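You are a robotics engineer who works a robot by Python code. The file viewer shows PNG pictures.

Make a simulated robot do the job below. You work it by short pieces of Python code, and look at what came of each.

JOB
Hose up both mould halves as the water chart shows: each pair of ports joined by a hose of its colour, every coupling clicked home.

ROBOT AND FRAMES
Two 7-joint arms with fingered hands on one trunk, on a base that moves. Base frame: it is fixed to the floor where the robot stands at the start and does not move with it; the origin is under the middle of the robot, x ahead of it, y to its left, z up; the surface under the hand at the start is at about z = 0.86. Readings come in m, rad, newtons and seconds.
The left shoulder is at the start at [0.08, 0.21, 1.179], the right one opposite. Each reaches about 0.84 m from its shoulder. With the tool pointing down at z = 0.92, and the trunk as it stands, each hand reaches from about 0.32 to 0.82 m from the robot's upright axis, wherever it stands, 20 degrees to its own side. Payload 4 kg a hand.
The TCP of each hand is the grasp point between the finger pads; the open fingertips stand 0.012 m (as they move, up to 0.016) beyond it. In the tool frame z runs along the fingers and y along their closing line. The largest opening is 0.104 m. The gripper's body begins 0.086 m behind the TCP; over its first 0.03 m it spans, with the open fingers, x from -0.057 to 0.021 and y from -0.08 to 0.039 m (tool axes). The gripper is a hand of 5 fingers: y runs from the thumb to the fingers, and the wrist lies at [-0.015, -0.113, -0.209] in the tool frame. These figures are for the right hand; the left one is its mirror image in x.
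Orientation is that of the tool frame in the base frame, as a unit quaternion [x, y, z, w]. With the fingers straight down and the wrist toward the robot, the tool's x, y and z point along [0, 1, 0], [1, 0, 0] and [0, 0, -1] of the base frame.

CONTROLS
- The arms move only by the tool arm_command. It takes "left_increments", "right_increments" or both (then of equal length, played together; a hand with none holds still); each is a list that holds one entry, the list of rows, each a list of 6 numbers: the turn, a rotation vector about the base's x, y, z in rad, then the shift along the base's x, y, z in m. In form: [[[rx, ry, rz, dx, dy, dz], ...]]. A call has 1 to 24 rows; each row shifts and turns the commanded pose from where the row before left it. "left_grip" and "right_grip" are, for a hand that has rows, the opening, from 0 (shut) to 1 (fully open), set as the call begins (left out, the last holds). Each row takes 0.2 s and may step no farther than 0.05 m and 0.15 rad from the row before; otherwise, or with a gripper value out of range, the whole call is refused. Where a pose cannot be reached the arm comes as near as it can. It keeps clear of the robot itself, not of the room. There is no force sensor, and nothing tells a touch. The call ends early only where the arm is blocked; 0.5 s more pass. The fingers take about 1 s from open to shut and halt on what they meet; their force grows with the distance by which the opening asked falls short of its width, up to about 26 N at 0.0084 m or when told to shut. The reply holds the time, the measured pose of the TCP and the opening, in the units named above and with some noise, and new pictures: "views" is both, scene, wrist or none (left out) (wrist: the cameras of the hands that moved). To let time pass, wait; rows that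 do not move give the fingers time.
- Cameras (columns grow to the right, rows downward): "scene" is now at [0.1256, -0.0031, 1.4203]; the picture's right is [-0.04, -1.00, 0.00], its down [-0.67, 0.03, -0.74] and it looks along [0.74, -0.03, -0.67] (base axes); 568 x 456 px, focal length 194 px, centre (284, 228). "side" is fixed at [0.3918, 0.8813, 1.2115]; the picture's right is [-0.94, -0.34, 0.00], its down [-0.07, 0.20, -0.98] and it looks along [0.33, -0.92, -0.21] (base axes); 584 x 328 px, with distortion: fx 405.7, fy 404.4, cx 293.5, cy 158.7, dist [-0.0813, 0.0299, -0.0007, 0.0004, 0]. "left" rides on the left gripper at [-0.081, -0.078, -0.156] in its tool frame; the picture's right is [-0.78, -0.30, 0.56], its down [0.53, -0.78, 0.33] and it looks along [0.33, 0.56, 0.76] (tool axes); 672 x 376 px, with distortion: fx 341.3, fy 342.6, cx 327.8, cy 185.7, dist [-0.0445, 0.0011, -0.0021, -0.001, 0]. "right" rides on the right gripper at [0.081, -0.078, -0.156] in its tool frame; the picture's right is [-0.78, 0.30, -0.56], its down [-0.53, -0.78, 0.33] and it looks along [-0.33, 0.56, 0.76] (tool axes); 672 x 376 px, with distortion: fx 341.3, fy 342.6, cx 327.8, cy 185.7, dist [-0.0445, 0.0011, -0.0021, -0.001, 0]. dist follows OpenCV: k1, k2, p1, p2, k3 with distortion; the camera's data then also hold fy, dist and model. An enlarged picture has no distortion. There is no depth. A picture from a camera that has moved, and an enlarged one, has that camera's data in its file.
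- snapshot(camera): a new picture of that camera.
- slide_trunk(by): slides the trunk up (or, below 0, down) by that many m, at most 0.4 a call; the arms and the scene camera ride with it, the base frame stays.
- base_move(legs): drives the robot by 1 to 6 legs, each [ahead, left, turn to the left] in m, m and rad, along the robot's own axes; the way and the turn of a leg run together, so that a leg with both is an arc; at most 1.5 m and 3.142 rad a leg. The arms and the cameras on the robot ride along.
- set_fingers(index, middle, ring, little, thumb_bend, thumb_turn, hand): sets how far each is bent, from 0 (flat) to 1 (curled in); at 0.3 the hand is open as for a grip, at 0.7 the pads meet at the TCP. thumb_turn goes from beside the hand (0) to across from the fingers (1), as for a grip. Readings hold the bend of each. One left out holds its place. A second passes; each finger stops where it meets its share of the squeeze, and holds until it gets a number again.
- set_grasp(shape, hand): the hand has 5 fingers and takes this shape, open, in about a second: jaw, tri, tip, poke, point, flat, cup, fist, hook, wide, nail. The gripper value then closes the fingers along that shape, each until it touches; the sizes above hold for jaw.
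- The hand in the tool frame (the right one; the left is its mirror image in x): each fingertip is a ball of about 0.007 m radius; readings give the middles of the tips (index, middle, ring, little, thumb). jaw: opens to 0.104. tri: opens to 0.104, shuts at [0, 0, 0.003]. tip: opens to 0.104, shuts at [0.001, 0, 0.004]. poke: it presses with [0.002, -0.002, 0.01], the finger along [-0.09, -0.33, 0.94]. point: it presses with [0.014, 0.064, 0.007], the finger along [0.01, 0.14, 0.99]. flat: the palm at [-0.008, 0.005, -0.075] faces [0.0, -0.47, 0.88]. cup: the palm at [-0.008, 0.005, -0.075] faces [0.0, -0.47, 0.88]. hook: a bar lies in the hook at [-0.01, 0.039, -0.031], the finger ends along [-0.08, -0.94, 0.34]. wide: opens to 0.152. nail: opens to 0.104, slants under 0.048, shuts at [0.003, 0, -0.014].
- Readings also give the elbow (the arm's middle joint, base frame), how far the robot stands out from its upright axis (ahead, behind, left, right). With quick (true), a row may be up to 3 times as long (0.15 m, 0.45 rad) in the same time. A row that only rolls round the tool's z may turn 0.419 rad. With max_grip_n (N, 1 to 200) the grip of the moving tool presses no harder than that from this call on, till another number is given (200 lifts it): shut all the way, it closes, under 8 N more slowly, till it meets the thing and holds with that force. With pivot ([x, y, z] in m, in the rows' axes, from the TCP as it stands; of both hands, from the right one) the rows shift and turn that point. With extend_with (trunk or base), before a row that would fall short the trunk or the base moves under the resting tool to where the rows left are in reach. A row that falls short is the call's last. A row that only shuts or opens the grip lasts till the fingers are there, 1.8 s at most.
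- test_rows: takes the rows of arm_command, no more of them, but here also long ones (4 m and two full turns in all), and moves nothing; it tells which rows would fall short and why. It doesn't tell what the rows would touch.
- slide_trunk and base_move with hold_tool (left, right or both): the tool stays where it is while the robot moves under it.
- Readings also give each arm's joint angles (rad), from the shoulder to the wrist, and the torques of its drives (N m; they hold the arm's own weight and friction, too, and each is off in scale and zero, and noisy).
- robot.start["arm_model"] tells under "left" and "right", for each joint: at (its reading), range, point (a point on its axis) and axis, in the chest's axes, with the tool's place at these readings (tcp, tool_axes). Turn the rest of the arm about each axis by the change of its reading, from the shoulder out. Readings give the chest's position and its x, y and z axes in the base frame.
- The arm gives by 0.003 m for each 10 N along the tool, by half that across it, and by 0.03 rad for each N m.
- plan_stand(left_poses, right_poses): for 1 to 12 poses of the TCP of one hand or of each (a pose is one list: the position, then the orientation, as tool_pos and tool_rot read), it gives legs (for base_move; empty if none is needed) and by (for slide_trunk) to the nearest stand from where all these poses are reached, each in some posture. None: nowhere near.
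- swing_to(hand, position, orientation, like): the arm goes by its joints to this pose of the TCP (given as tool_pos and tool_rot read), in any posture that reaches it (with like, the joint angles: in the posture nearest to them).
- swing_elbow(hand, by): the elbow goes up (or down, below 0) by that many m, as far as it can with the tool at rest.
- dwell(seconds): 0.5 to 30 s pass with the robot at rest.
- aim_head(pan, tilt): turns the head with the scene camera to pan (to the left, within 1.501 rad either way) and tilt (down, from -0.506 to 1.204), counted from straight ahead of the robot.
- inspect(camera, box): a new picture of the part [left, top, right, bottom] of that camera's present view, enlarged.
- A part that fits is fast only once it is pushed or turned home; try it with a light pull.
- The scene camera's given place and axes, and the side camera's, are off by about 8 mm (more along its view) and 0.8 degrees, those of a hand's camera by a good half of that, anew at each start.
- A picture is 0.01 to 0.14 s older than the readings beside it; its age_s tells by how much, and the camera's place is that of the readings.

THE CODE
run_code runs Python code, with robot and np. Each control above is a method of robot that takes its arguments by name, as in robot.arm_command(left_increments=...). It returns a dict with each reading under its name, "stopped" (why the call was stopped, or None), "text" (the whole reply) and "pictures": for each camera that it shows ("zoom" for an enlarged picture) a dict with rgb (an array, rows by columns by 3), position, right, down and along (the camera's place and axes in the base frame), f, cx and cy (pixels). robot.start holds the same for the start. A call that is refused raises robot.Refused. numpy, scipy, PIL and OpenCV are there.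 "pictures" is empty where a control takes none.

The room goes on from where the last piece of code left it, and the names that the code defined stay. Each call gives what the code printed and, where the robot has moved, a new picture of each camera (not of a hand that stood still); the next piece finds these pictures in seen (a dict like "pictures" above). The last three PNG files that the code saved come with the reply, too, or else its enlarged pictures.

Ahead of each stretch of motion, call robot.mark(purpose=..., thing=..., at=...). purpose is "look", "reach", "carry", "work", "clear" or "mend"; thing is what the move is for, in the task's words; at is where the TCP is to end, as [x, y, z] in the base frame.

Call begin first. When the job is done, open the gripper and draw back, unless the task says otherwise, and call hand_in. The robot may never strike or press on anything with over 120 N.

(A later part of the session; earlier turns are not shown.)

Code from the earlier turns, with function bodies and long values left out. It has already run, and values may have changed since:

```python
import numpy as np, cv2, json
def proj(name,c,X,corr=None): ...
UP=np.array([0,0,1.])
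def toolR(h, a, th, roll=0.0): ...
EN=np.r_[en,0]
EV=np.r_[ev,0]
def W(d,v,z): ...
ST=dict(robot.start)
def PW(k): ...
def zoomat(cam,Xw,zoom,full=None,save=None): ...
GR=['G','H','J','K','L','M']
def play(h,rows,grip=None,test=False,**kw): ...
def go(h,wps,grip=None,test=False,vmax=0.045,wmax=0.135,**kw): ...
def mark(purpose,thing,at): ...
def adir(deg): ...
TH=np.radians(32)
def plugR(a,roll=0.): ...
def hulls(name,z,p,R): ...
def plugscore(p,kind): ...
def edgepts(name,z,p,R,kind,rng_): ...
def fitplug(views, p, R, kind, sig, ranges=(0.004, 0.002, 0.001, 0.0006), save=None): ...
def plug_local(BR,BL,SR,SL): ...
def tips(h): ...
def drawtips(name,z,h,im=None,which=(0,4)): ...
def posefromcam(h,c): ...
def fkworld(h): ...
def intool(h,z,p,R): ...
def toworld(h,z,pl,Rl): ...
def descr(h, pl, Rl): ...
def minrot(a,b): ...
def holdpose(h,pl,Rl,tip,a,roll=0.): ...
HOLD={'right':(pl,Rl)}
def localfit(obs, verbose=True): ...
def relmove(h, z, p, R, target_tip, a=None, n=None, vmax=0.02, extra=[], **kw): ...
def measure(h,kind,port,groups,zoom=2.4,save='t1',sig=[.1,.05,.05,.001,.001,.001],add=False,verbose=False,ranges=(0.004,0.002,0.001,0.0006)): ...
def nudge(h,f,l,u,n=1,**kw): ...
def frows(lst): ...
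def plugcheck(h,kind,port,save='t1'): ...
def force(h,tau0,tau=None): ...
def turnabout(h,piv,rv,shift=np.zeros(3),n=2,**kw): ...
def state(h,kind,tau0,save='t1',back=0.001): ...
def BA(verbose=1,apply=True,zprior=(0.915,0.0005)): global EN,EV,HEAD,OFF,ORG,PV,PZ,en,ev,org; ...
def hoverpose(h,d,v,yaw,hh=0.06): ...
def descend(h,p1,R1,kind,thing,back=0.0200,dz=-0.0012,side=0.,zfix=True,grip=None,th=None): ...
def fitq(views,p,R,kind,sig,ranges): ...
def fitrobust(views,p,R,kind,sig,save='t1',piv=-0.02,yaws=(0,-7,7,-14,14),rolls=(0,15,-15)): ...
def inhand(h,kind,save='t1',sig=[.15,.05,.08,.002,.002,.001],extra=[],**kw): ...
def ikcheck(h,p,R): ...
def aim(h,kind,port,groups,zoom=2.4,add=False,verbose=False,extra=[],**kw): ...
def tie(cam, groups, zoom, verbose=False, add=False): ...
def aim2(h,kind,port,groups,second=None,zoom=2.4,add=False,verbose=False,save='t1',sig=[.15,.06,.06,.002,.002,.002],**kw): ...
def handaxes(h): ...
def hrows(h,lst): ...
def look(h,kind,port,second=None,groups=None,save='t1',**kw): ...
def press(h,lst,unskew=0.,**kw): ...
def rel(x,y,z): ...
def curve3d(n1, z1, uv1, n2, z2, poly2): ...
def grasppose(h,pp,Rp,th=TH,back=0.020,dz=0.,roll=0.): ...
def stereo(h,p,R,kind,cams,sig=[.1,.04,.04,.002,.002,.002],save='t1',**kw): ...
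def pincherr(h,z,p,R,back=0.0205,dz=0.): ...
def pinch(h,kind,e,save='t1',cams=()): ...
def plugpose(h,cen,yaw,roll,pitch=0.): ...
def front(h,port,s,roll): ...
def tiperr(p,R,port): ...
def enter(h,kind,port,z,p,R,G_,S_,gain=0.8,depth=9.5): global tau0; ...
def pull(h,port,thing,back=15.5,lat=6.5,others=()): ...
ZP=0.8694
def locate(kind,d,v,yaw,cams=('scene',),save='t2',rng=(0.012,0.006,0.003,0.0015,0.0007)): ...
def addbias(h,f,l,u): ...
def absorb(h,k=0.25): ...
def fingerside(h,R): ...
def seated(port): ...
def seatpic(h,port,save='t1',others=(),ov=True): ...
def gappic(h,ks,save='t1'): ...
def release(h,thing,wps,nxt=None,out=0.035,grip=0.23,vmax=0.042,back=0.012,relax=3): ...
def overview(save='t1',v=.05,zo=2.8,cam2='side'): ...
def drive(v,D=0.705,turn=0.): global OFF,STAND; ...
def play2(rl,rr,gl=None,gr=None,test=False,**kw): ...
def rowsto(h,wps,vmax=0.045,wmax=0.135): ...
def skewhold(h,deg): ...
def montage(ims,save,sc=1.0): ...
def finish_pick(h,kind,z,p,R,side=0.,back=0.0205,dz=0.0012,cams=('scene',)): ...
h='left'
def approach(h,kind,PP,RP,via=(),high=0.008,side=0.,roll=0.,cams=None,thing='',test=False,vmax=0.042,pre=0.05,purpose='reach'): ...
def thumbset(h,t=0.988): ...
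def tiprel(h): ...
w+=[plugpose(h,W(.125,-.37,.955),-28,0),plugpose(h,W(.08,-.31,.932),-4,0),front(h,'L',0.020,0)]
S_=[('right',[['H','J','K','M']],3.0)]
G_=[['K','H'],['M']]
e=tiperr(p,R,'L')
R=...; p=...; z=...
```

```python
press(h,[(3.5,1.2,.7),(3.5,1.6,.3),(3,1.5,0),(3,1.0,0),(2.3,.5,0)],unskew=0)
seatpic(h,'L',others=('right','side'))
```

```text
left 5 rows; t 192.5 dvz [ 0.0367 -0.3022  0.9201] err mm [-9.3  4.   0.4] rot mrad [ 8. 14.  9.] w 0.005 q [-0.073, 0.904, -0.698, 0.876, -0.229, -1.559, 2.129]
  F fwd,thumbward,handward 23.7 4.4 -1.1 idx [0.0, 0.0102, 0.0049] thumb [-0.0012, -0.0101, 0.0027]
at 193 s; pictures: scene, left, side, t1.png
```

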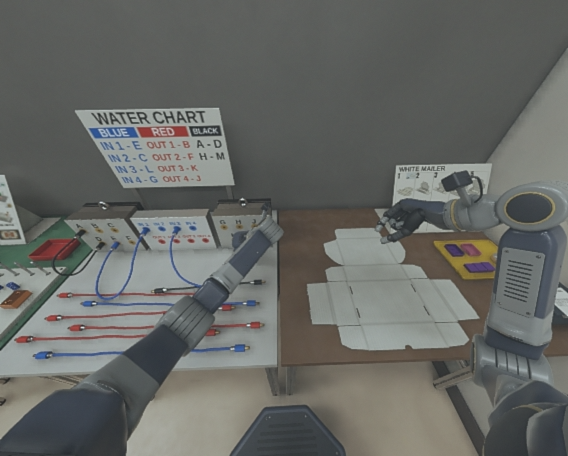

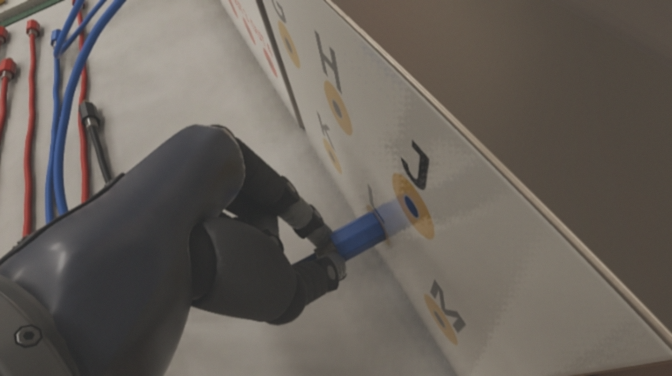

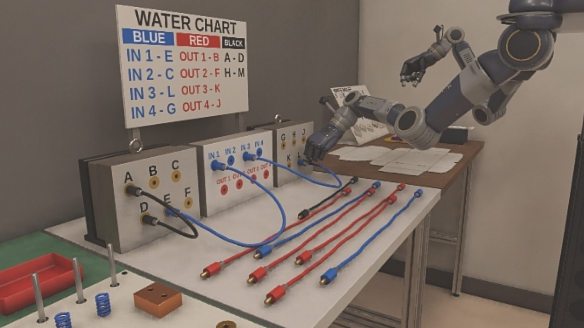

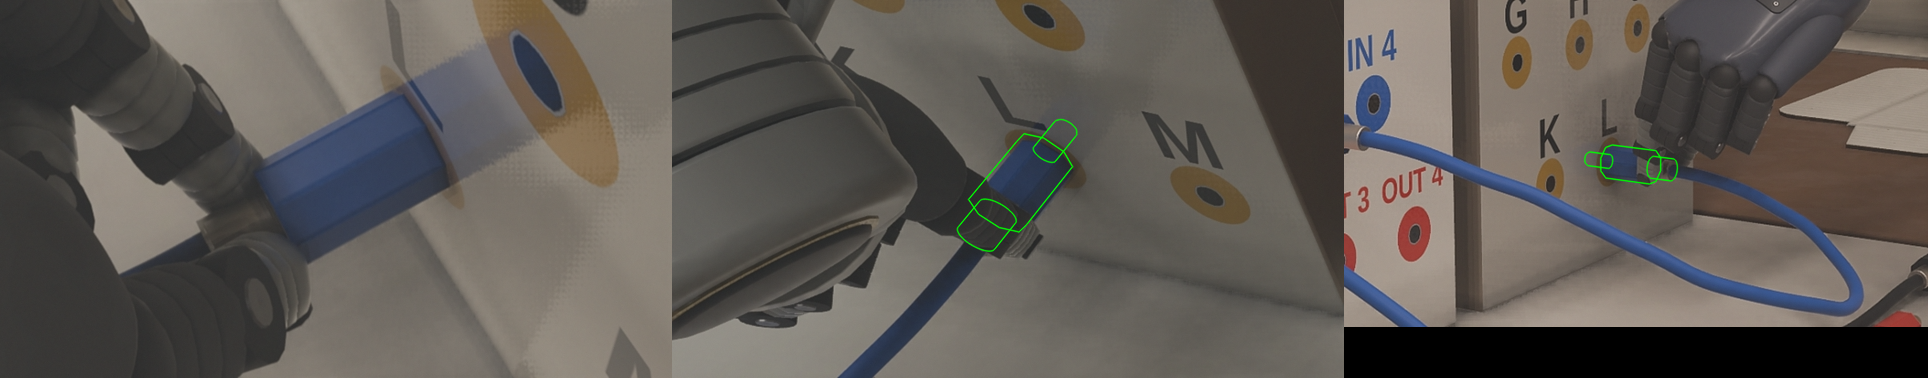

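```python
pull(h,'L','coupling in L',back=17,lat=5.5,others=('right','side'))
```

```text
left 3 rows; t 193.6 dvz [ 0.0409 -0.3002  0.9197] err mm [ 3.4  0.6 -0. ] rot mrad [-3. -3. -3.] w 0.0051 q [-0.026, 0.862, -0.74, 0.979, -0.232, -1.578, 2.135]
  F fwd,thumbward,handward -6.9 -0.7 -1.0 idx [-0.0017, 0.011, 0.006] thumb [-0.0042, -0.0094, 0.0021]
at 194 s; pictures: scene, right, left, side, t1.png
```

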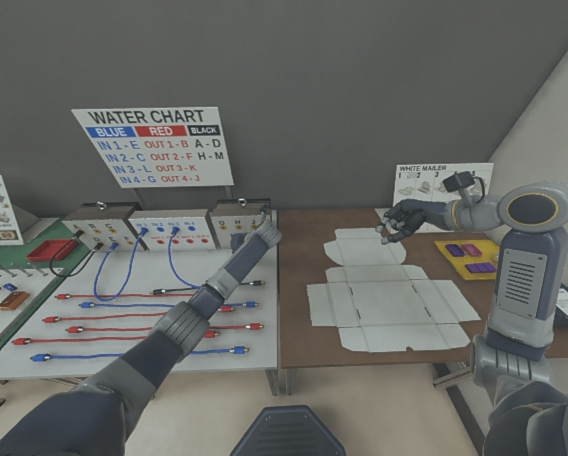

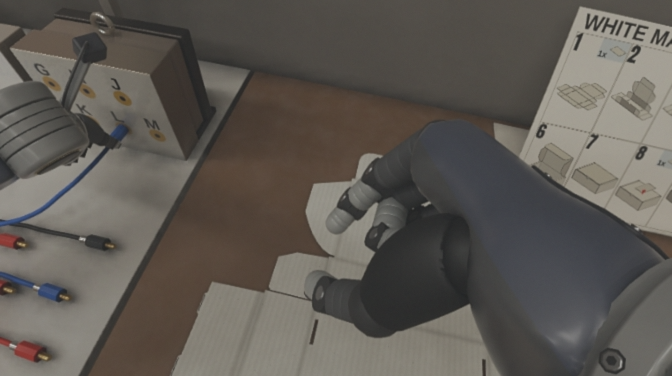

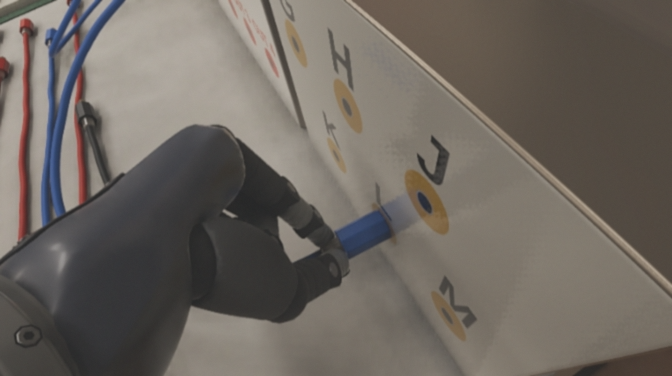

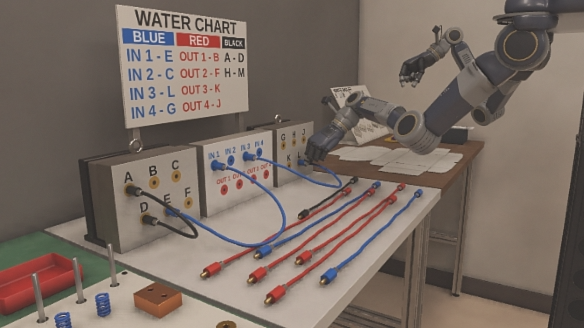

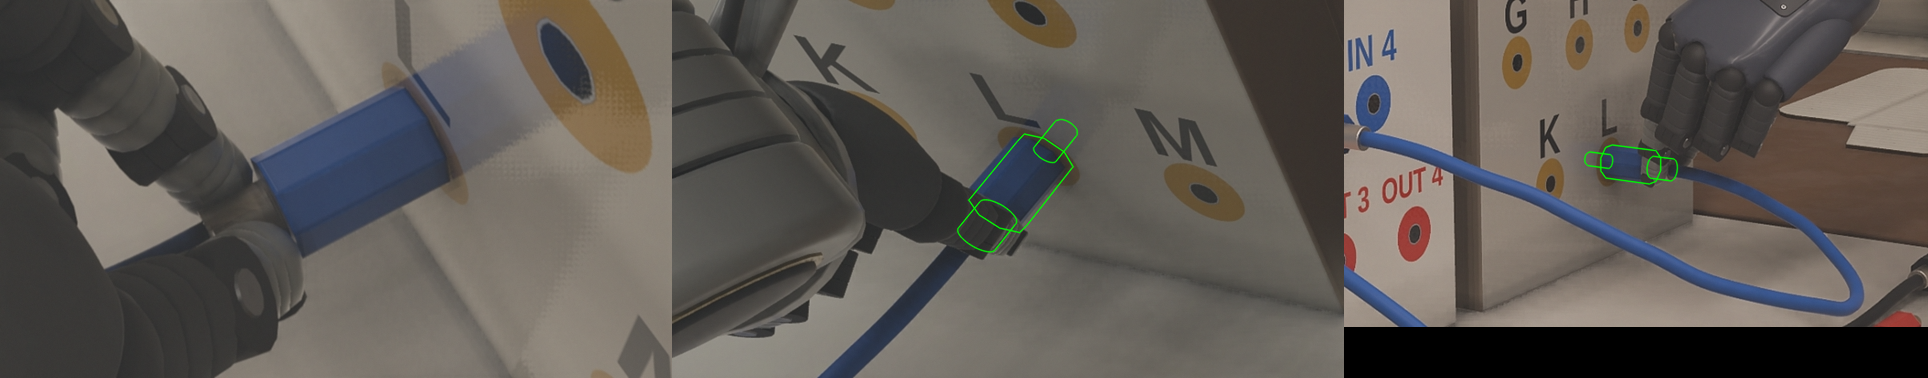

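```python
P3,R3=locate('black',.178,-.345,-85,cams=('scene','right'),save='t1')
P4,R4=locate('red',.211,-.225,-88,cams=('right','side'),save='t2')
za=zoomat('side',W(.19,-.2,.88),4); zb=zoomat('right',W(.19,-.24,.88),3); zc=zoomat('scene',W(.19,-.2,.88),4)
montage([za,zb,zc],'t3')
```

```text
plug [ 0.1792 -0.3447  0.8701] yaw -88.5 pitch 0.1 x [ -9.4  -0.9 -60.4  -0.4  -1.2   0.7] sd [31.4  4.7  4.6  0.2  0.1  0.3] [('scene', 83, 31, 1.07), ('right', 136, 132, 0.17)]
plug [ 0.2098 -0.2207  0.8696] yaw -90.5 pitch -0.2 x [ 69.6   1.2 -44.3  -4.2   1.3   0.2] sd [30.4  4.6  5.7  0.2  0.1  0.1] [('right', 120, 60, 1.0), ('side', 64, 34, 0.92)]
at 194 s; pictures: t1.png, t2.png, t3.png
```

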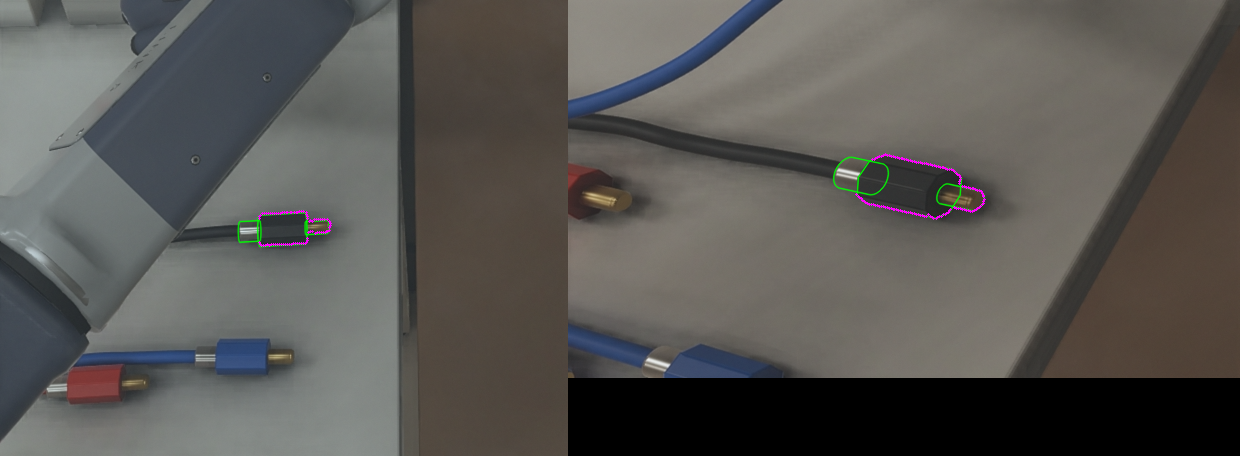

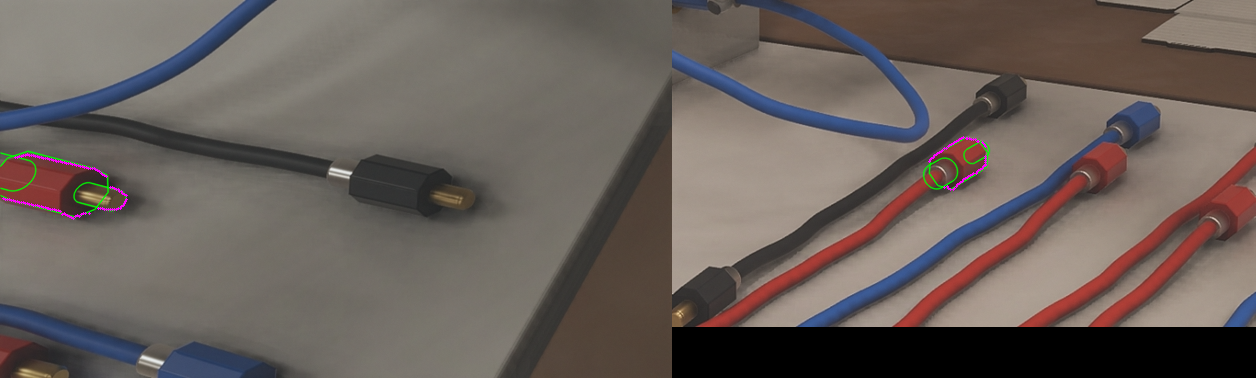

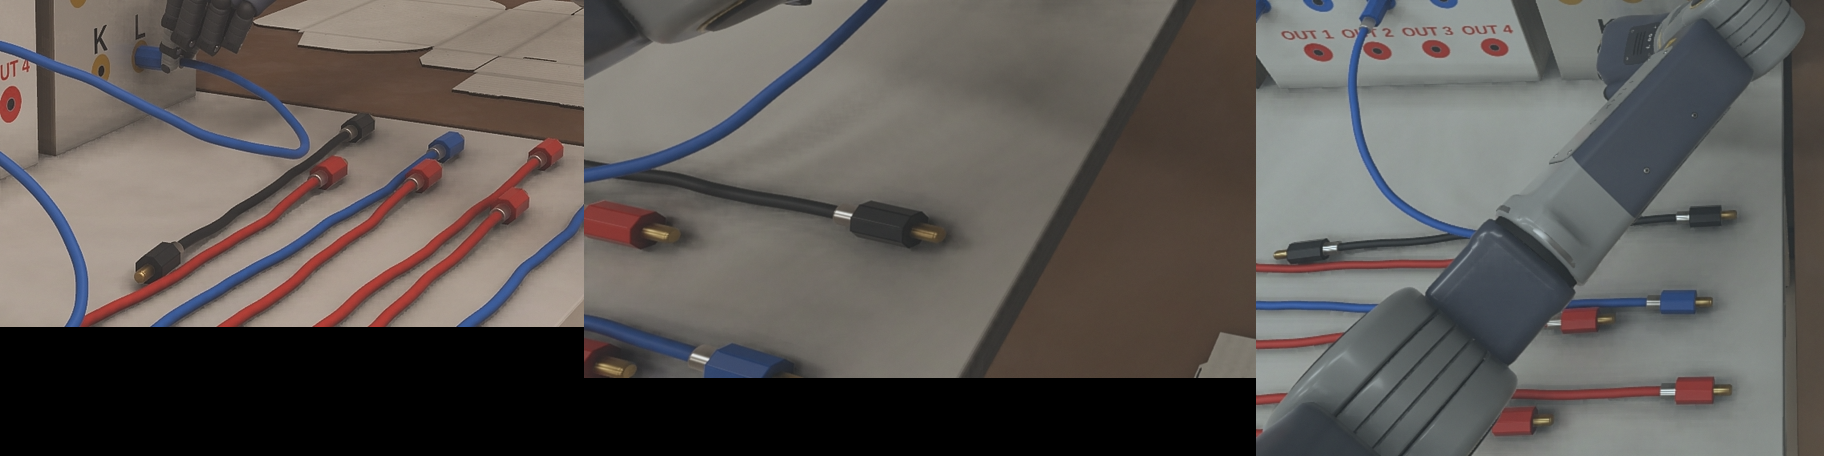

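```python
LPARK=toolR('left',adir(-85),TH,0)
release(h,'coupling in L',[(rel(.57,.19,1.08),toolR(h,adir(-35),TH,0)),(rel(.46,.25,1.16),LPARK)],relax=4)
print(ST['left_shape'])
overview('t1',v=-.22,zo=2.8,cam2='side')
mark('reach','left coupling of second black hose',W(.193,-.02,.873))
drive(-0.14)
PP,RP=locate('black',.195,.003,93,cams=('scene','left','right'),save='t2')
```

```text
left 2 rows; t 194.5 dvz [ 0.0405 -0.2991  0.9189] err mm [-0.1  1.7 -0.8] rot mrad [ 0.  1. -4.] w 0.0266 q [-0.031, 0.871, -0.735, 0.956, -0.227, -1.571, 2.131]
left 13 rows; t 198.2 dvz [ 0.2461 -0.1816  1.1605] err mm [-2.2  0.2  0.5] rot mrad [ 4. -5.  2.] w 0.0256 q [0.929, 0.894, -0.461, 1.946, 1.122, -1.845, 0.599]
tip
base at [ 0.7053 -0.1511] turn 0.0109
left cmd-meas [ 1.2 -7.3  0.2]
right cmd-meas [ 0.1 -2.8  0.9]
plug [0.1982 0.002  0.869 ] yaw 96.3 pitch 0.1 x [37.   0.1 58.1 -0.9  3.3 -0.4] sd [32.   4.8  3.8  0.1  0.1  0.2] [('scene', 85, 24, 1.27), ('left', 145, 139, 0.2), ('right', 16, 3, 1.76)]
at 201 s; pictures: scene, right, left, side, t1.png, t2.png
```

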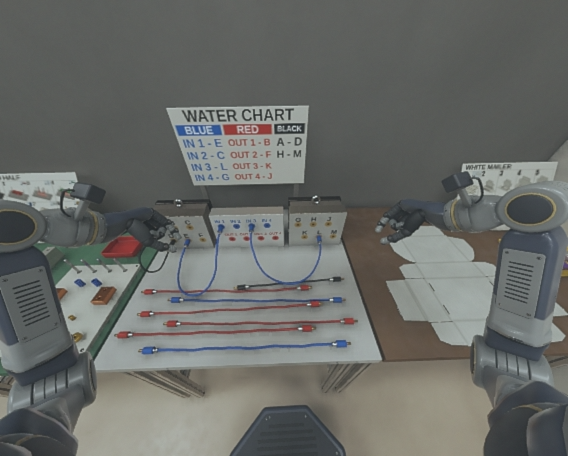

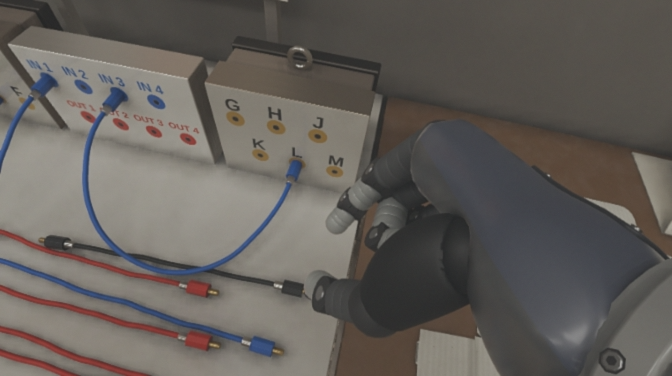

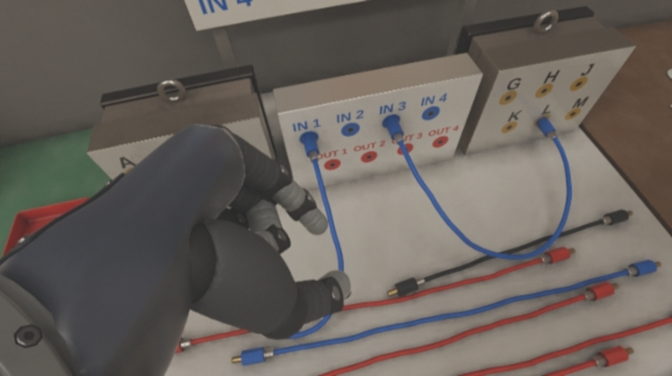

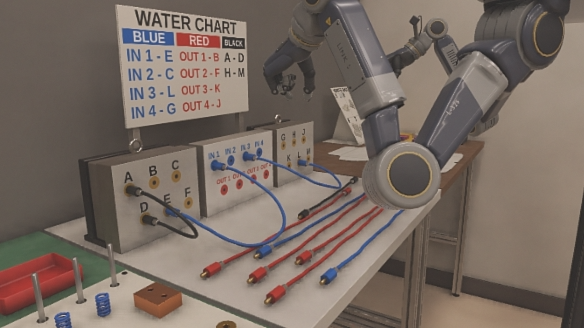

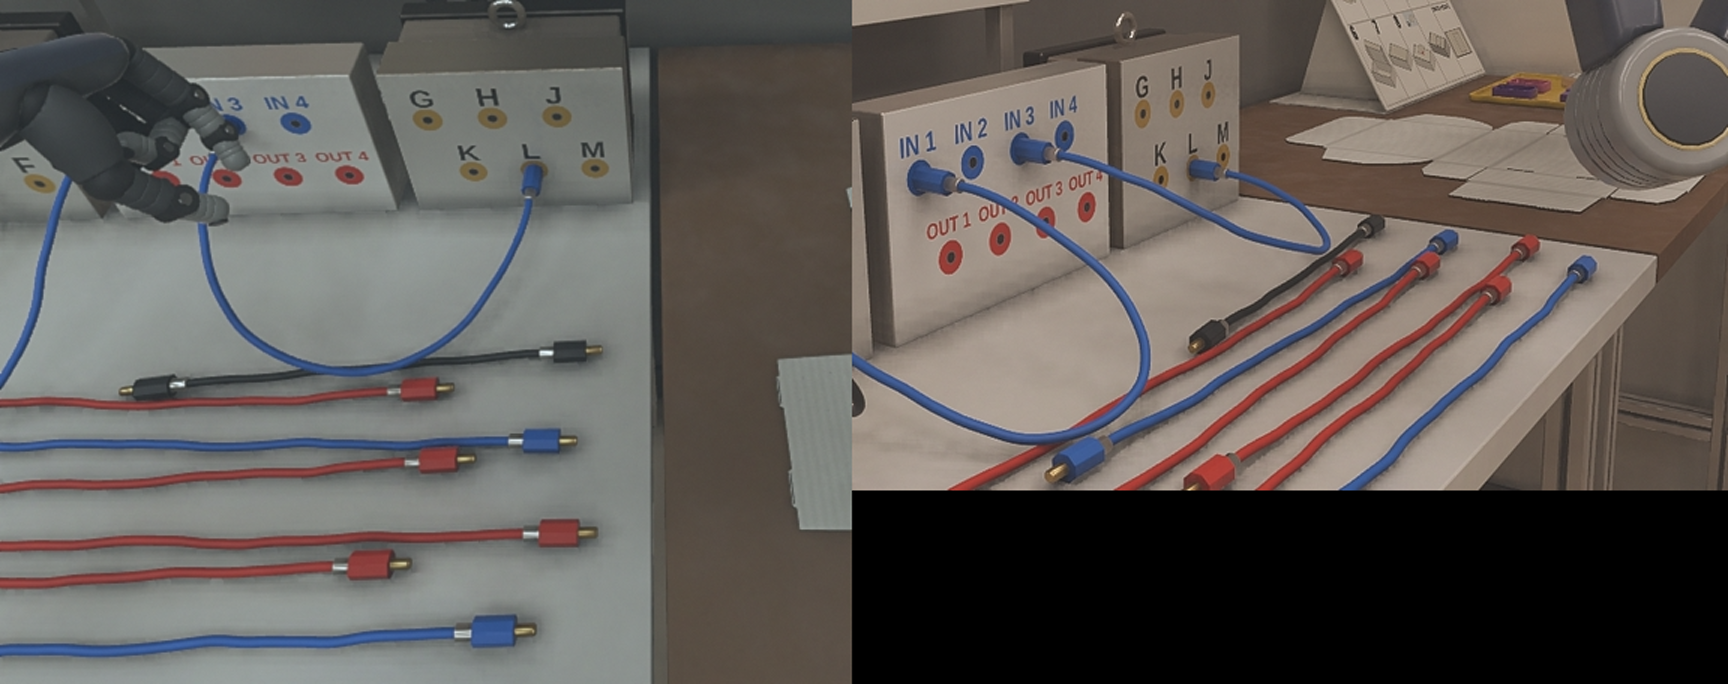

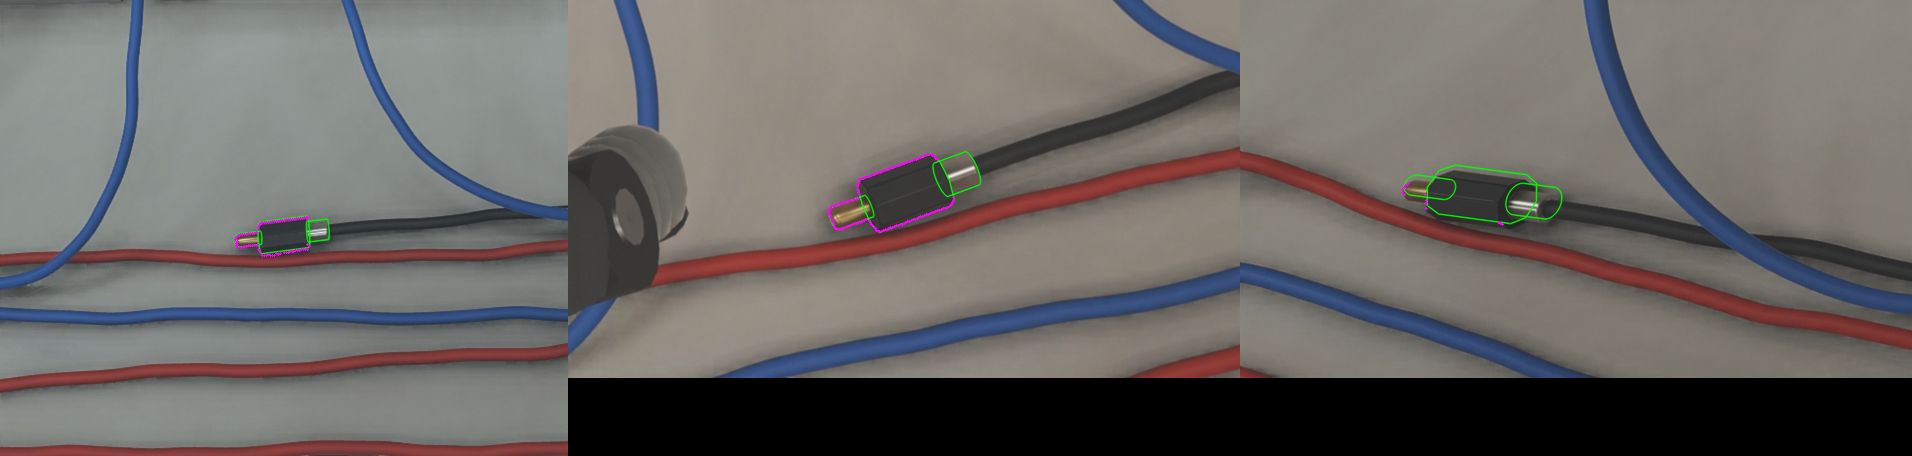

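```python
def hosegap(cam,z,p,R,col,h,als=(0,-0.02,-0.035,-0.05)):
    im=z['rgb'].astype(float); r,g,b=im[...,0],im[...,1],im[...,2]
    m={'red':(r>g*1.6)&(r>b*1.6),'blue':(b>r*1.5),'black':(r+g+b<170)}[col]
    a=R[:,0].copy(); a[2]=0; a/=np.linalg.norm(a); fs=fingerside(h,R); out=[]
    for al in als:
        s=np.arange(-0.045,0.045,0.0003); X=p+a*al+np.outer(s,fs); X[:,2]=ZP-0.0051
        uv=np.round(proj(cam,z,X)).astype(int); ok=(uv[:,0]>=0)&(uv[:,0]<m.shape[1])&(uv[:,1]>=0)&(uv[:,1]<m.shape[0])
        v=np.zeros(len(s),bool); v[ok]=m[uv[ok,1],uv[ok,0]]
        e=np.flatnonzero(np.diff(np.r_[0,v,0])); out.append((al,[(round((s[i]+s[j-1])*500,1),round((s[j-1]-s[i])*1000,1)) for i,j in zip(e[::2],e[1::2]) if j-i>8]))
    print('  ',cam,col,'(offset to finger side, width):',[(o[0],[(float(x),float(y)) for x,y in o[1]]) for o in out])
h='right'
PP,RP=locate('black',.198,.002,96,cams=('left',),save='t2')
for c in('left','scene'):
    hosegap(c,zoomat(c,PP,5),PP,RP,'red',h)
```

```text
plug [0.1983 0.0021 0.8694] yaw 96.4 pitch 0.0 x [30.3 -0.6  6.2  0.1  0.3  0. ] sd [31.3  4.9  3.8  0.1  0.1  0.3] [('left', 145, 139, 0.16)]
   left red (offset to finger side, width): [(0, [(-13.9, 5.7)]), (-0.02, [(-14.8, 6.3)]), (-0.035, [(-16.0, 6.3)]), (-0.05, [(-18.1, 6.3)])]
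   scene red (offset to finger side, width): [(0, [(-14.5, 6.9)]), (-0.02, [(-15.6, 6.0)]), (-0.035, [(-16.5, 6.6)]), (-0.05, [(-18.7, 6.9)])]
at 201 s; pictures: t2.png
```

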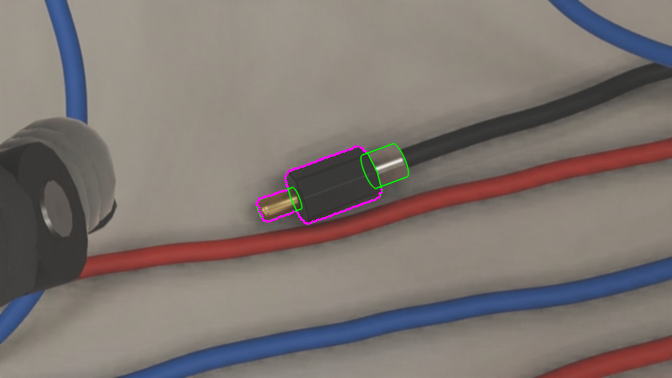

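```python
def approach(h,kind,PP,RP,via=(),high=0.008,side=0.,roll=0.,back=0.0205,cams=None,thing='',test=False,vmax=0.042,pre=0.05,purpose='reach',rel_=None):
    R0=plugR(np.r_[RP[:2,0],0]); pg,Rg=grasppose(h,PP,R0,back=back,dz=0.0012,roll=np.radians(roll))
    p1=pg+fingerside(h,R0)*side+UP*high
    w=list(via)+[(p1+(UP*0.6-Rg[:,2]*0.4)*pre,Rg),(p1,Rg)]
    print(ikcheck(h,*w[-1]))
    if test: return go(h,w,test=True,vmax=vmax)
    if rel_: release(h,rel_,w,nxt=thing,relax=4,vmax=vmax)
    else:
        mark(purpose,thing,pg); go(h,w,grip=0.23,vmax=vmax,wmax=0.145); absorb(h)
    c=[('right' if h=='left' else 'left')] if cams is None else list(cams)
    z,p,R=stereo(h,PP,RP,kind,c,sig=[.08,.01,.04,.003,.003,.0003],yaws=(0,-3,3))
    print('pinch err',(np.array([EN,EV,UP])@pincherr(h,z,p,R,0.0205,0.0012)*1000).round(1))
    return z,p,R
approach(h,'black',PP,RP,high=0.016,side=0.003,back=0.012,test=True)
z,p,R=approach(h,'black',PP,RP,high=0.016,side=0.003,back=0.012,thing='left coupling of second black hose',cams=())
```

```text
(array([ 0.09,  0.6 , -1.01,  1.35,  0.33, -0.87,  1.04]), np.float64(0.0), np.float64(1.14))
14 every row is in reach
right fingertips at the last pose, as now bent (base frame): [[0.703, -0.004, 0.885], [0.676, -0.036, 0.924], [0.671, -0.054, 0.923], [0.668, -0.067, 0.921], [0.664, 0.0, 0.886]]
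(array([ 0.09,  0.6 , -1.01,  1.35,  0.33, -0.87,  1.04]), np.float64(0.0), np.float64(1.14))
right 14 rows; t 204.2 dvz [ 0.1954 -0.008   0.8885] err mm [-2.1  3.8 -1. ] rot mrad [-5. -2.  3.] w 0.0238 q [0.113, 0.618, -1.079, 1.363, 0.319, -0.867, 1.094]
  scores [107, 107]
plug [0.1982 0.0018 0.8694] yaw 96.3 pitch 0.0 x [-2.8  0.3  0.1 -0.   0.   0. ] sd [48.1  6.8  3.4  0.1  0.1  0.3] [('right', 142, 124, 0.16)]
  in hand: pinch at (along,side,up) mm [-7.1 -3.4 16.8] lean 31.7 skew 0.2 roll 0.3
pinch err [ -1.9 -13.6 -15.6]
at 204 s; pictures: scene, right, side, t1.png
```

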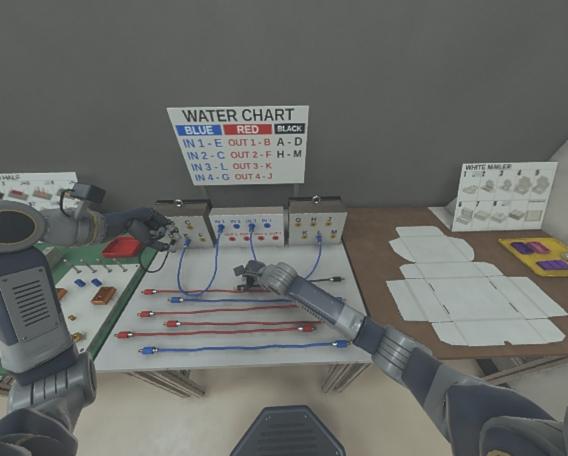

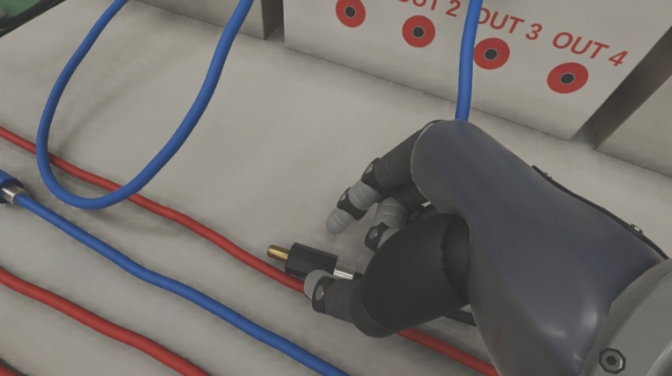

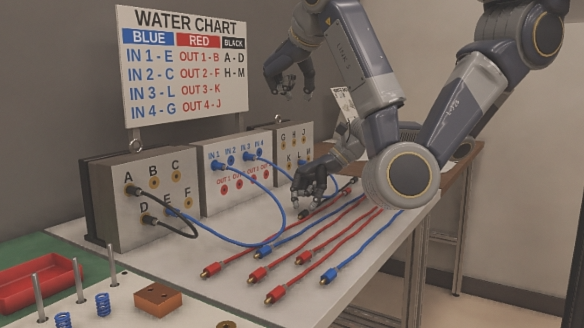

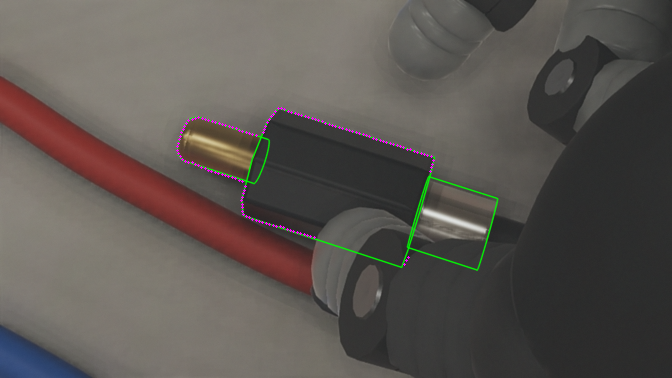

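```python
def nudge(h,kind,z,p,R,push=0.017,sgn=1,dz=0.007):
    # eases the lying coupling sideways (sgn 1: with the thumb toward the finger side; -1: with the index toward the thumb side)
    fs=fingerside(h,R)*sgn; a=R[:,0].copy(); a[2]=0; a/=np.linalg.norm(a)
    e=pincherr(h,z,p,R,0.008,dz)+fs*0.0035
    m=fs*(push+0.002)
    rows=[e,m*0.3,m*0.4,m*0.3,-fs*0.003-a*0.006,-fs*0.001-a*0.0065]
    play(h,[[0,0,0,*r] for r in rows])
    p0=p+fs*push; z=zoomat(h,p0,3.6)
    p,R=fitrobust([(h,z)],np.r_[p0[:2],ZP],plugR(a),kind,[.3,.005,.2,.005,.005,.0002],save='t1',yaws=(0,-7,7,-14,14))
    HOLD[h]=intool(h,z,p,R); descr(h,*HOLD[h])
    print('pinch err',(np.array([EN,EV,UP])@pincherr(h,z,p,R,0.0205,0.0012)*1000).round(1))
    return z,p,R
z,p,R=nudge(h,'black',z,p,R)
hosegap(h,z,p,R,'red',h,als=(0.01,0,-0.01))
hosegap('left',zoomat('left',p,5),p,R,'red',h)
```

```text
right 6 rows; t 205.7 dvz [ 0.1764 -0.0188  0.8783] err mm [ 0.6  4.  -1.2] rot mrad [-1. -3. -3.] w 0.0232 q [0.129, 0.63, -1.065, 1.297, 0.37, -0.812, 1.031]
  scores [130, 129, 124, 123]
plug [0.1796 0.0013 0.8693] yaw 93.3 pitch -0.3 x [ 1.1 -0.   0.   0.  -0.  -0. ] sd [18.4  4.5  2.1  0.1  0.1  0.2] [('right', 161, 146, 0.14)]
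  in hand: pinch at (along,side,up) mm [-19.8  -2.1   5.5] lean 32.1 skew 3.0 roll -7.8
pinch err [-1.3 -0.8 -4.5]
   right red (offset to finger side, width): [(0.01, [(-33.0, 5.4)]), (0, []), (-0.01, [])]
   left red (offset to finger side, width): [(0, [(-33.9, 6.0)]), (-0.02, [(-33.9, 6.0)]), (-0.035, [(-34.3, 6.3)]), (-0.05, [(-35.8, 6.3)])]
at 206 s; pictures: scene, right, side, t1.png
```

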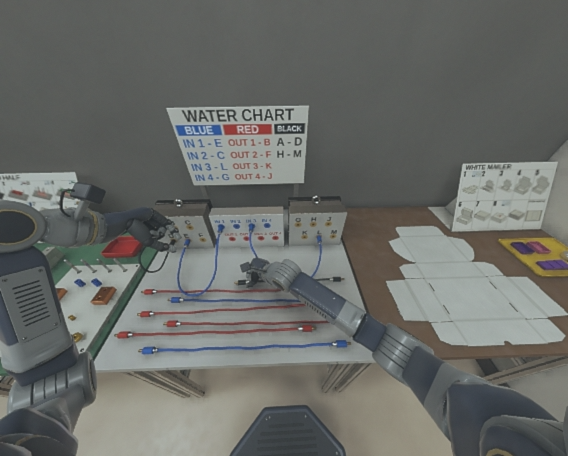

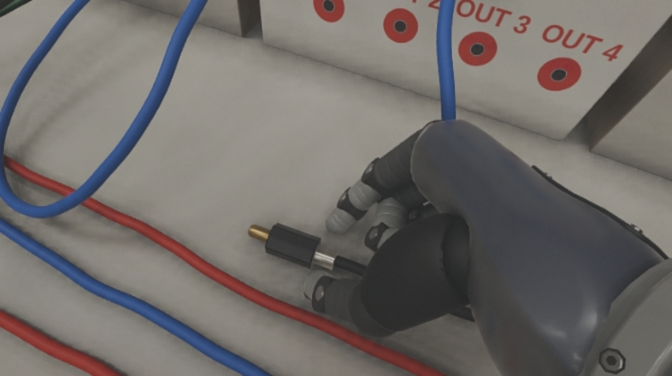

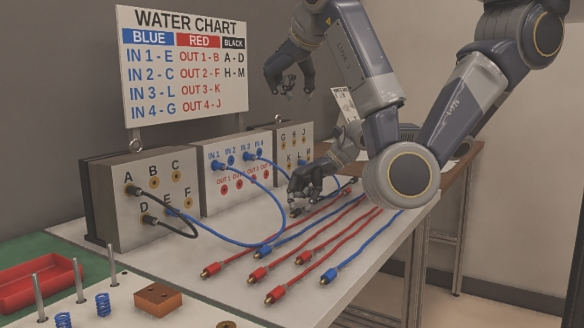

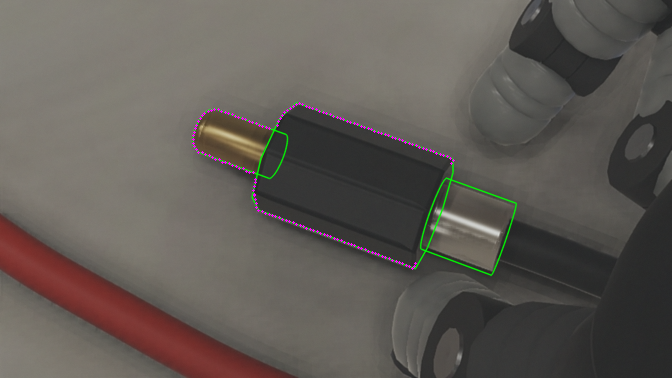

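```python
z,p,R=finish_pick(h,'black',z,p,R,dz=0.0010,cams=())
thumbset(h,0.99)
z,p,R=inhand(h,'black',save='t2',yaws=(0,-7,-14,7)); tiprel(h)
HOLD0=HOLD[h]
w=[plugpose(h,W(.205,-.008,.90),88,0),plugpose(h,W(.255,-.06,.955),72,0),plugpose(h,W(.255,-.14,1.015),55,0)]
HOLD[h]=skewhold(h,-5)
w+=[plugpose(h,W(.175,-.23,1.03),30,0),plugpose(h,W(.09,-.268,1.0),5,0),front(h,'H',0.020,0)]
for q in w: print(ikcheck(h,*q))
go(h,w,test=True,vmax=0.03,wmax=0.125)
```

```text
right 2 rows; t 206.4 dvz [ 0.179  -0.0207  0.8717] err mm [-0.6  2.9 -3.1] rot mrad [-5.  1. -0.] w 0.0232 q [0.143, 0.632, -1.096, 1.292, 0.37, -0.796, 1.045]
right 1 rows; t 207.9 dvz [ 0.179  -0.0208  0.872 ] err mm [-0.6  2.8 -2.8] rot mrad [-5. -2. -1.] w 0.0027 q [0.143, 0.632, -1.096, 1.292, 0.372, -0.796, 1.045]
  tips [0.0009, 0.0065, 0.0042] [-0.0003, -0.0143, 0.0032] bend [0.68, 0.97, 0.98, 1.0, 0.66, 1.0] tq [ 0.69 13.27  4.08  5.35 -0.23  0.89  0.01] [0.67, 13.18, 3.25, 5.02, -0.15, 0.8, 0.0]
  scores [138, 140, 140, 140]
plug [0.1826 0.0019 0.8688] yaw 97.8 pitch 0.8 x [ 4.5 -1.6  0.7  0.  -0.  -0.1] sd [46.7  8.   3.6  0.1  0.1  0.3] [('right', 163, 152, 0.12)]
  in hand: pinch at (along,side,up) mm [-21.1  -2.5   2.5] lean 30.9 skew -1.5 roll -0.4
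  thumb set: tips [0.0009, 0.0065, 0.0042] [0.0025, -0.0147, 0.0028] w 0.0046
  scores [138, 140, 141, 129]
plug [0.1805 0.0032 0.8696] yaw 90.3 pitch 0.3 x [-4.4  0.1 -0.1  0.  -0.  -0. ] sd [31.2  8.5  4.7  0.2  0.3  0.6] [('right', 157, 156, 0.14)]
  in hand: pinch at (along,side,up) mm [-21.9  -2.8   1.6] lean 31.3 skew 6.0 roll 6.1
  index, thumb centre in coupling axes (along, finger side, up): [[-20.5, 9.9, 1.1], [-22.1, -11.3, 3.1]]
(array([ 0.19,  0.58, -1.09,  1.47,  0.29, -0.95,  1.09]), np.float64(0.0), np.float64(1.06))
(array([ 0.27,  0.36, -1.09,  1.89, -0.06, -1.32,  1.32]), np.float64(0.0), np.float64(0.68))
(array([ 0.27,  0.37, -1.  ,  2.12, -0.19, -1.67,  1.42]), np.float64(0.0), np.float64(0.34))
(array([ 0.11,  0.53, -0.74,  1.92, -0.37, -1.87,  1.67]), np.float64(0.0), np.float64(0.14))
(array([-0.1 ,  0.71, -0.52,  1.42, -0.5 , -1.87,  2.  ]), np.float64(0.0), np.float64(0.14))
(array([-0.14,  0.83, -0.49,  1.15, -0.47, -1.79,  2.12]), np.float64(0.0), np.float64(0.22))
18 every row is in reach
right fingertips at the last pose, as now bent (base frame): [[0.747, -0.295, 0.986], [0.71, -0.278, 1.031], [0.693, -0.272, 1.029], [0.681, -0.267, 1.029], [0.752, -0.275, 0.988]]
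at 209 s; pictures: scene, right, side, t1.png, t2.png
```

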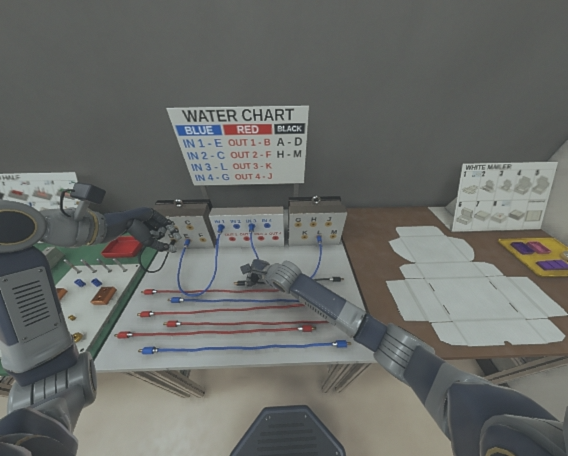

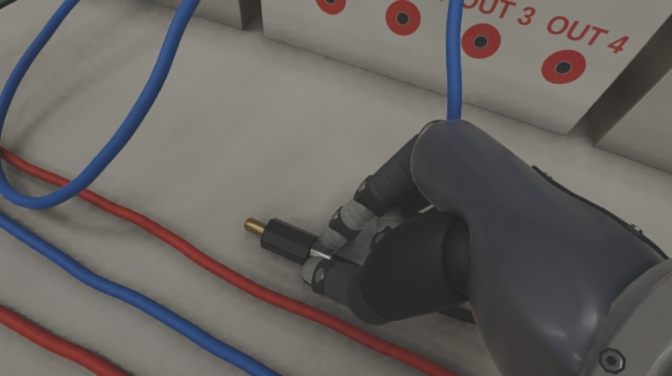

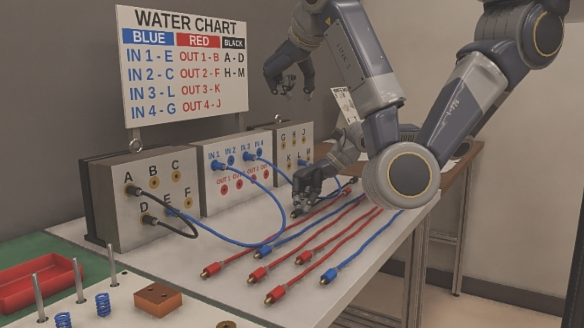

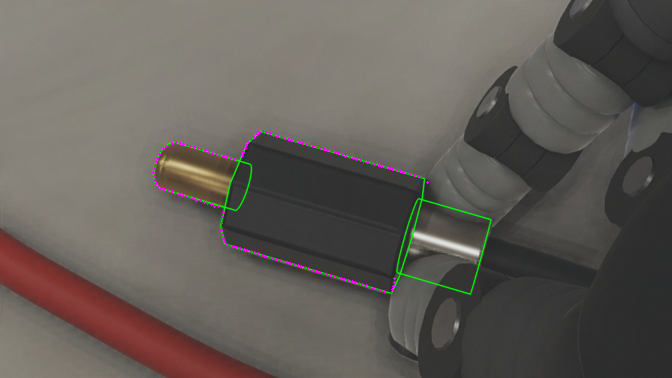

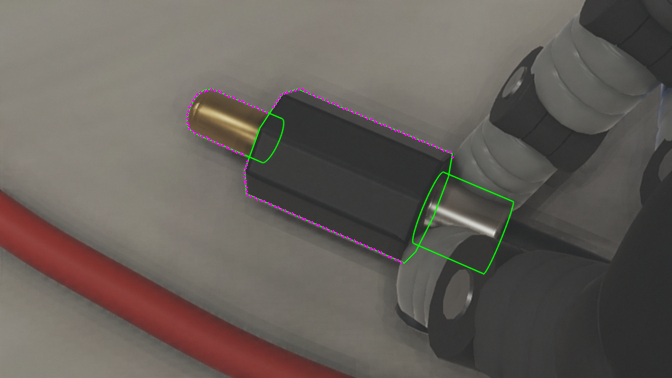

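```python
mark('carry','left coupling of second black hose to H',w[-1][0])
go(h,w[:3],vmax=0.03,wmax=0.125)
print(ST[h+'_fingertips'][0],ST[h+'_fingertips'][4])
z,p,R=inhand(h,'black',save='t2',yaws=(0,-7,7,14)); tiprel(h)
montage([zoomat('left',W(.2,-.23,.92),2.2),zoomat('scene',W(.2,-.25,.9),3)],'t1')
```

```text
right 9 rows; t 211.7 dvz [ 0.2652 -0.1581  1.0171] err mm [ 0.6  3.8 -2.1] rot mrad [-7.  0. -3.] w 0.005 q [0.278, 0.377, -1.031, 2.122, -0.202, -1.677, 1.445]
[0.0009, 0.0065, 0.0042] [0.0025, -0.0147, 0.0028]
  scores [132, 135, 136, 133]
plug [ 0.2531 -0.1381  1.0171] yaw 55.3 pitch 6.7 x [-7.8 -0.5  0.   0.  -0.  -0. ] sd [42.6  8.2  4.2  0.1  0.2  0.4] [('right', 170, 164, 0.16)]
  in hand: pinch at (along,side,up) mm [-21.7  -3.3   0.9] lean 24.4 skew 5.7 roll 2.6
  index, thumb centre in coupling axes (along, finger side, up): [[-20.5, 10.3, 0.5], [-21.7, -10.9, 2.4]]
at 212 s; pictures: scene, right, side, t2.png, t1.png
```

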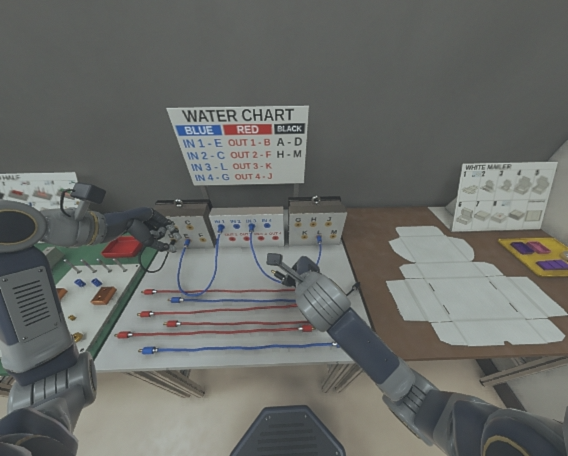

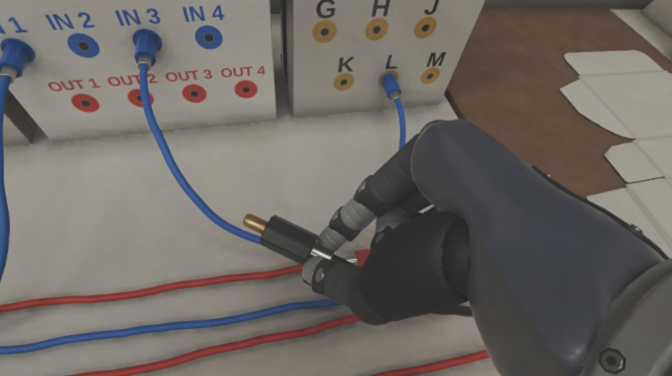

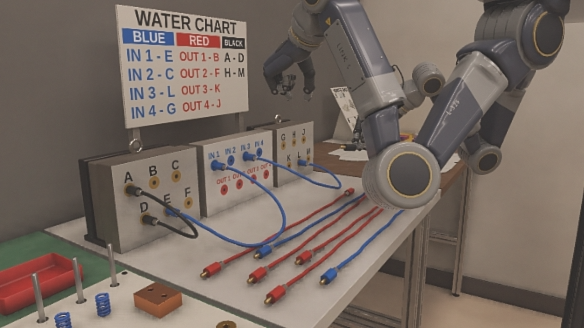

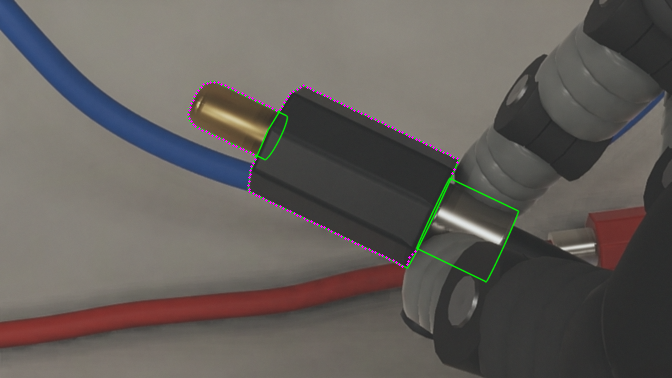

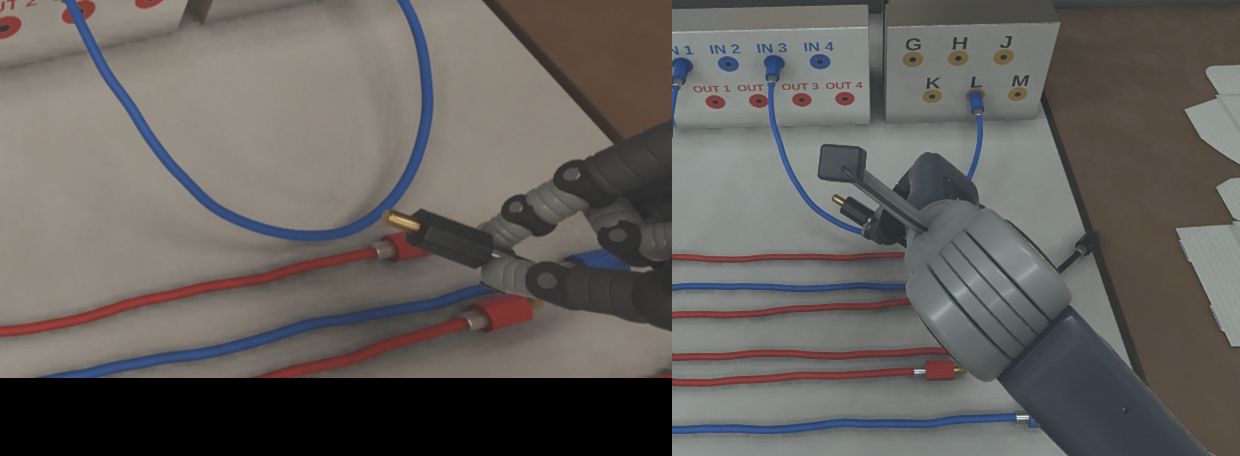

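```python
w=[plugpose(h,W(.175,-.22,1.03),32,0,5),plugpose(h,W(.09,-.265,1.0),6,0,1),front(h,'H',0.020,0)]
for q in w: print(ikcheck(h,*q))
go(h,w,vmax=0.03,wmax=0.125); absorb(h)
print(ST[h+'_fingertips'][0],ST[h+'_fingertips'][4])
G_=[['G','K'],['J','M']]; S_=[('left',[['G','J','K','M']],4)]
z,p,R=aim2(h,'black','H',G_,S_,yaws=(0,-6,6,-12,12)); tiprel(h)
montage([zoomat('scene',W(.15,-.43,.87),5),zoomat('right',W(.15,-.43,.87),3)],'t2')
```

```text
(array([ 0.15,  0.54, -0.76,  1.92, -0.28, -1.83,  1.58]), np.float64(0.0), np.float64(0.18))
(array([-0.05,  0.76, -0.57,  1.4 , -0.38, -1.88,  1.89]), np.float64(0.0), np.float64(0.12))
(array([-0.09,  0.89, -0.54,  1.11, -0.34, -1.81,  2.  ]), np.float64(0.0), np.float64(0.19))
right 10 rows; t 214.2 dvz [ 0.0707 -0.2733  0.987 ] err mm [ 0.9  2.8 -2.2] rot mrad [-1.  6. -6.] w 0.0044 q [-0.049, 0.913, -0.653, 1.121, -0.258, -1.843, 2.058]
[0.0009, 0.0065, 0.0042] [0.0054, -0.0126, 0.003]
  tie right ['G', 'K', 'J', 'M'] shift [-0.6  0.4  0.2] rot [ 1.2 -0.9  0.9] res 0.4
  tie left ['G', 'J', 'K'] shift [-0.9  1.1 -0.4] rot [-0.1  0.4  0.2] res 0.4
  scores [128, 127, 118, 117]
plug [ 0.0447 -0.2712  0.9838] yaw -6.0 pitch 2.7 x [ 1.  -0.8  0.3  0.  -0.  -0. ] sd [12.4  6.   3.9  0.1  0.1  0.1] [('right', 158, 147, 0.12), ('left', 123, 111, 0.35)]
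  in hand: pinch at (along,side,up) mm [-22.   -4.1   0.6] lean 21.3 skew 11.5 roll 5.9
  TIP - PORT (fwd,left,up) mm [-17.07  -2.08  -0.18]
  index, thumb centre in coupling axes (along, finger side, up): [[-20.0, 10.9, -0.2], [-20.2, -8.6, 2.6]]
at 215 s; pictures: scene, right, side, t1.png, t2.png
```

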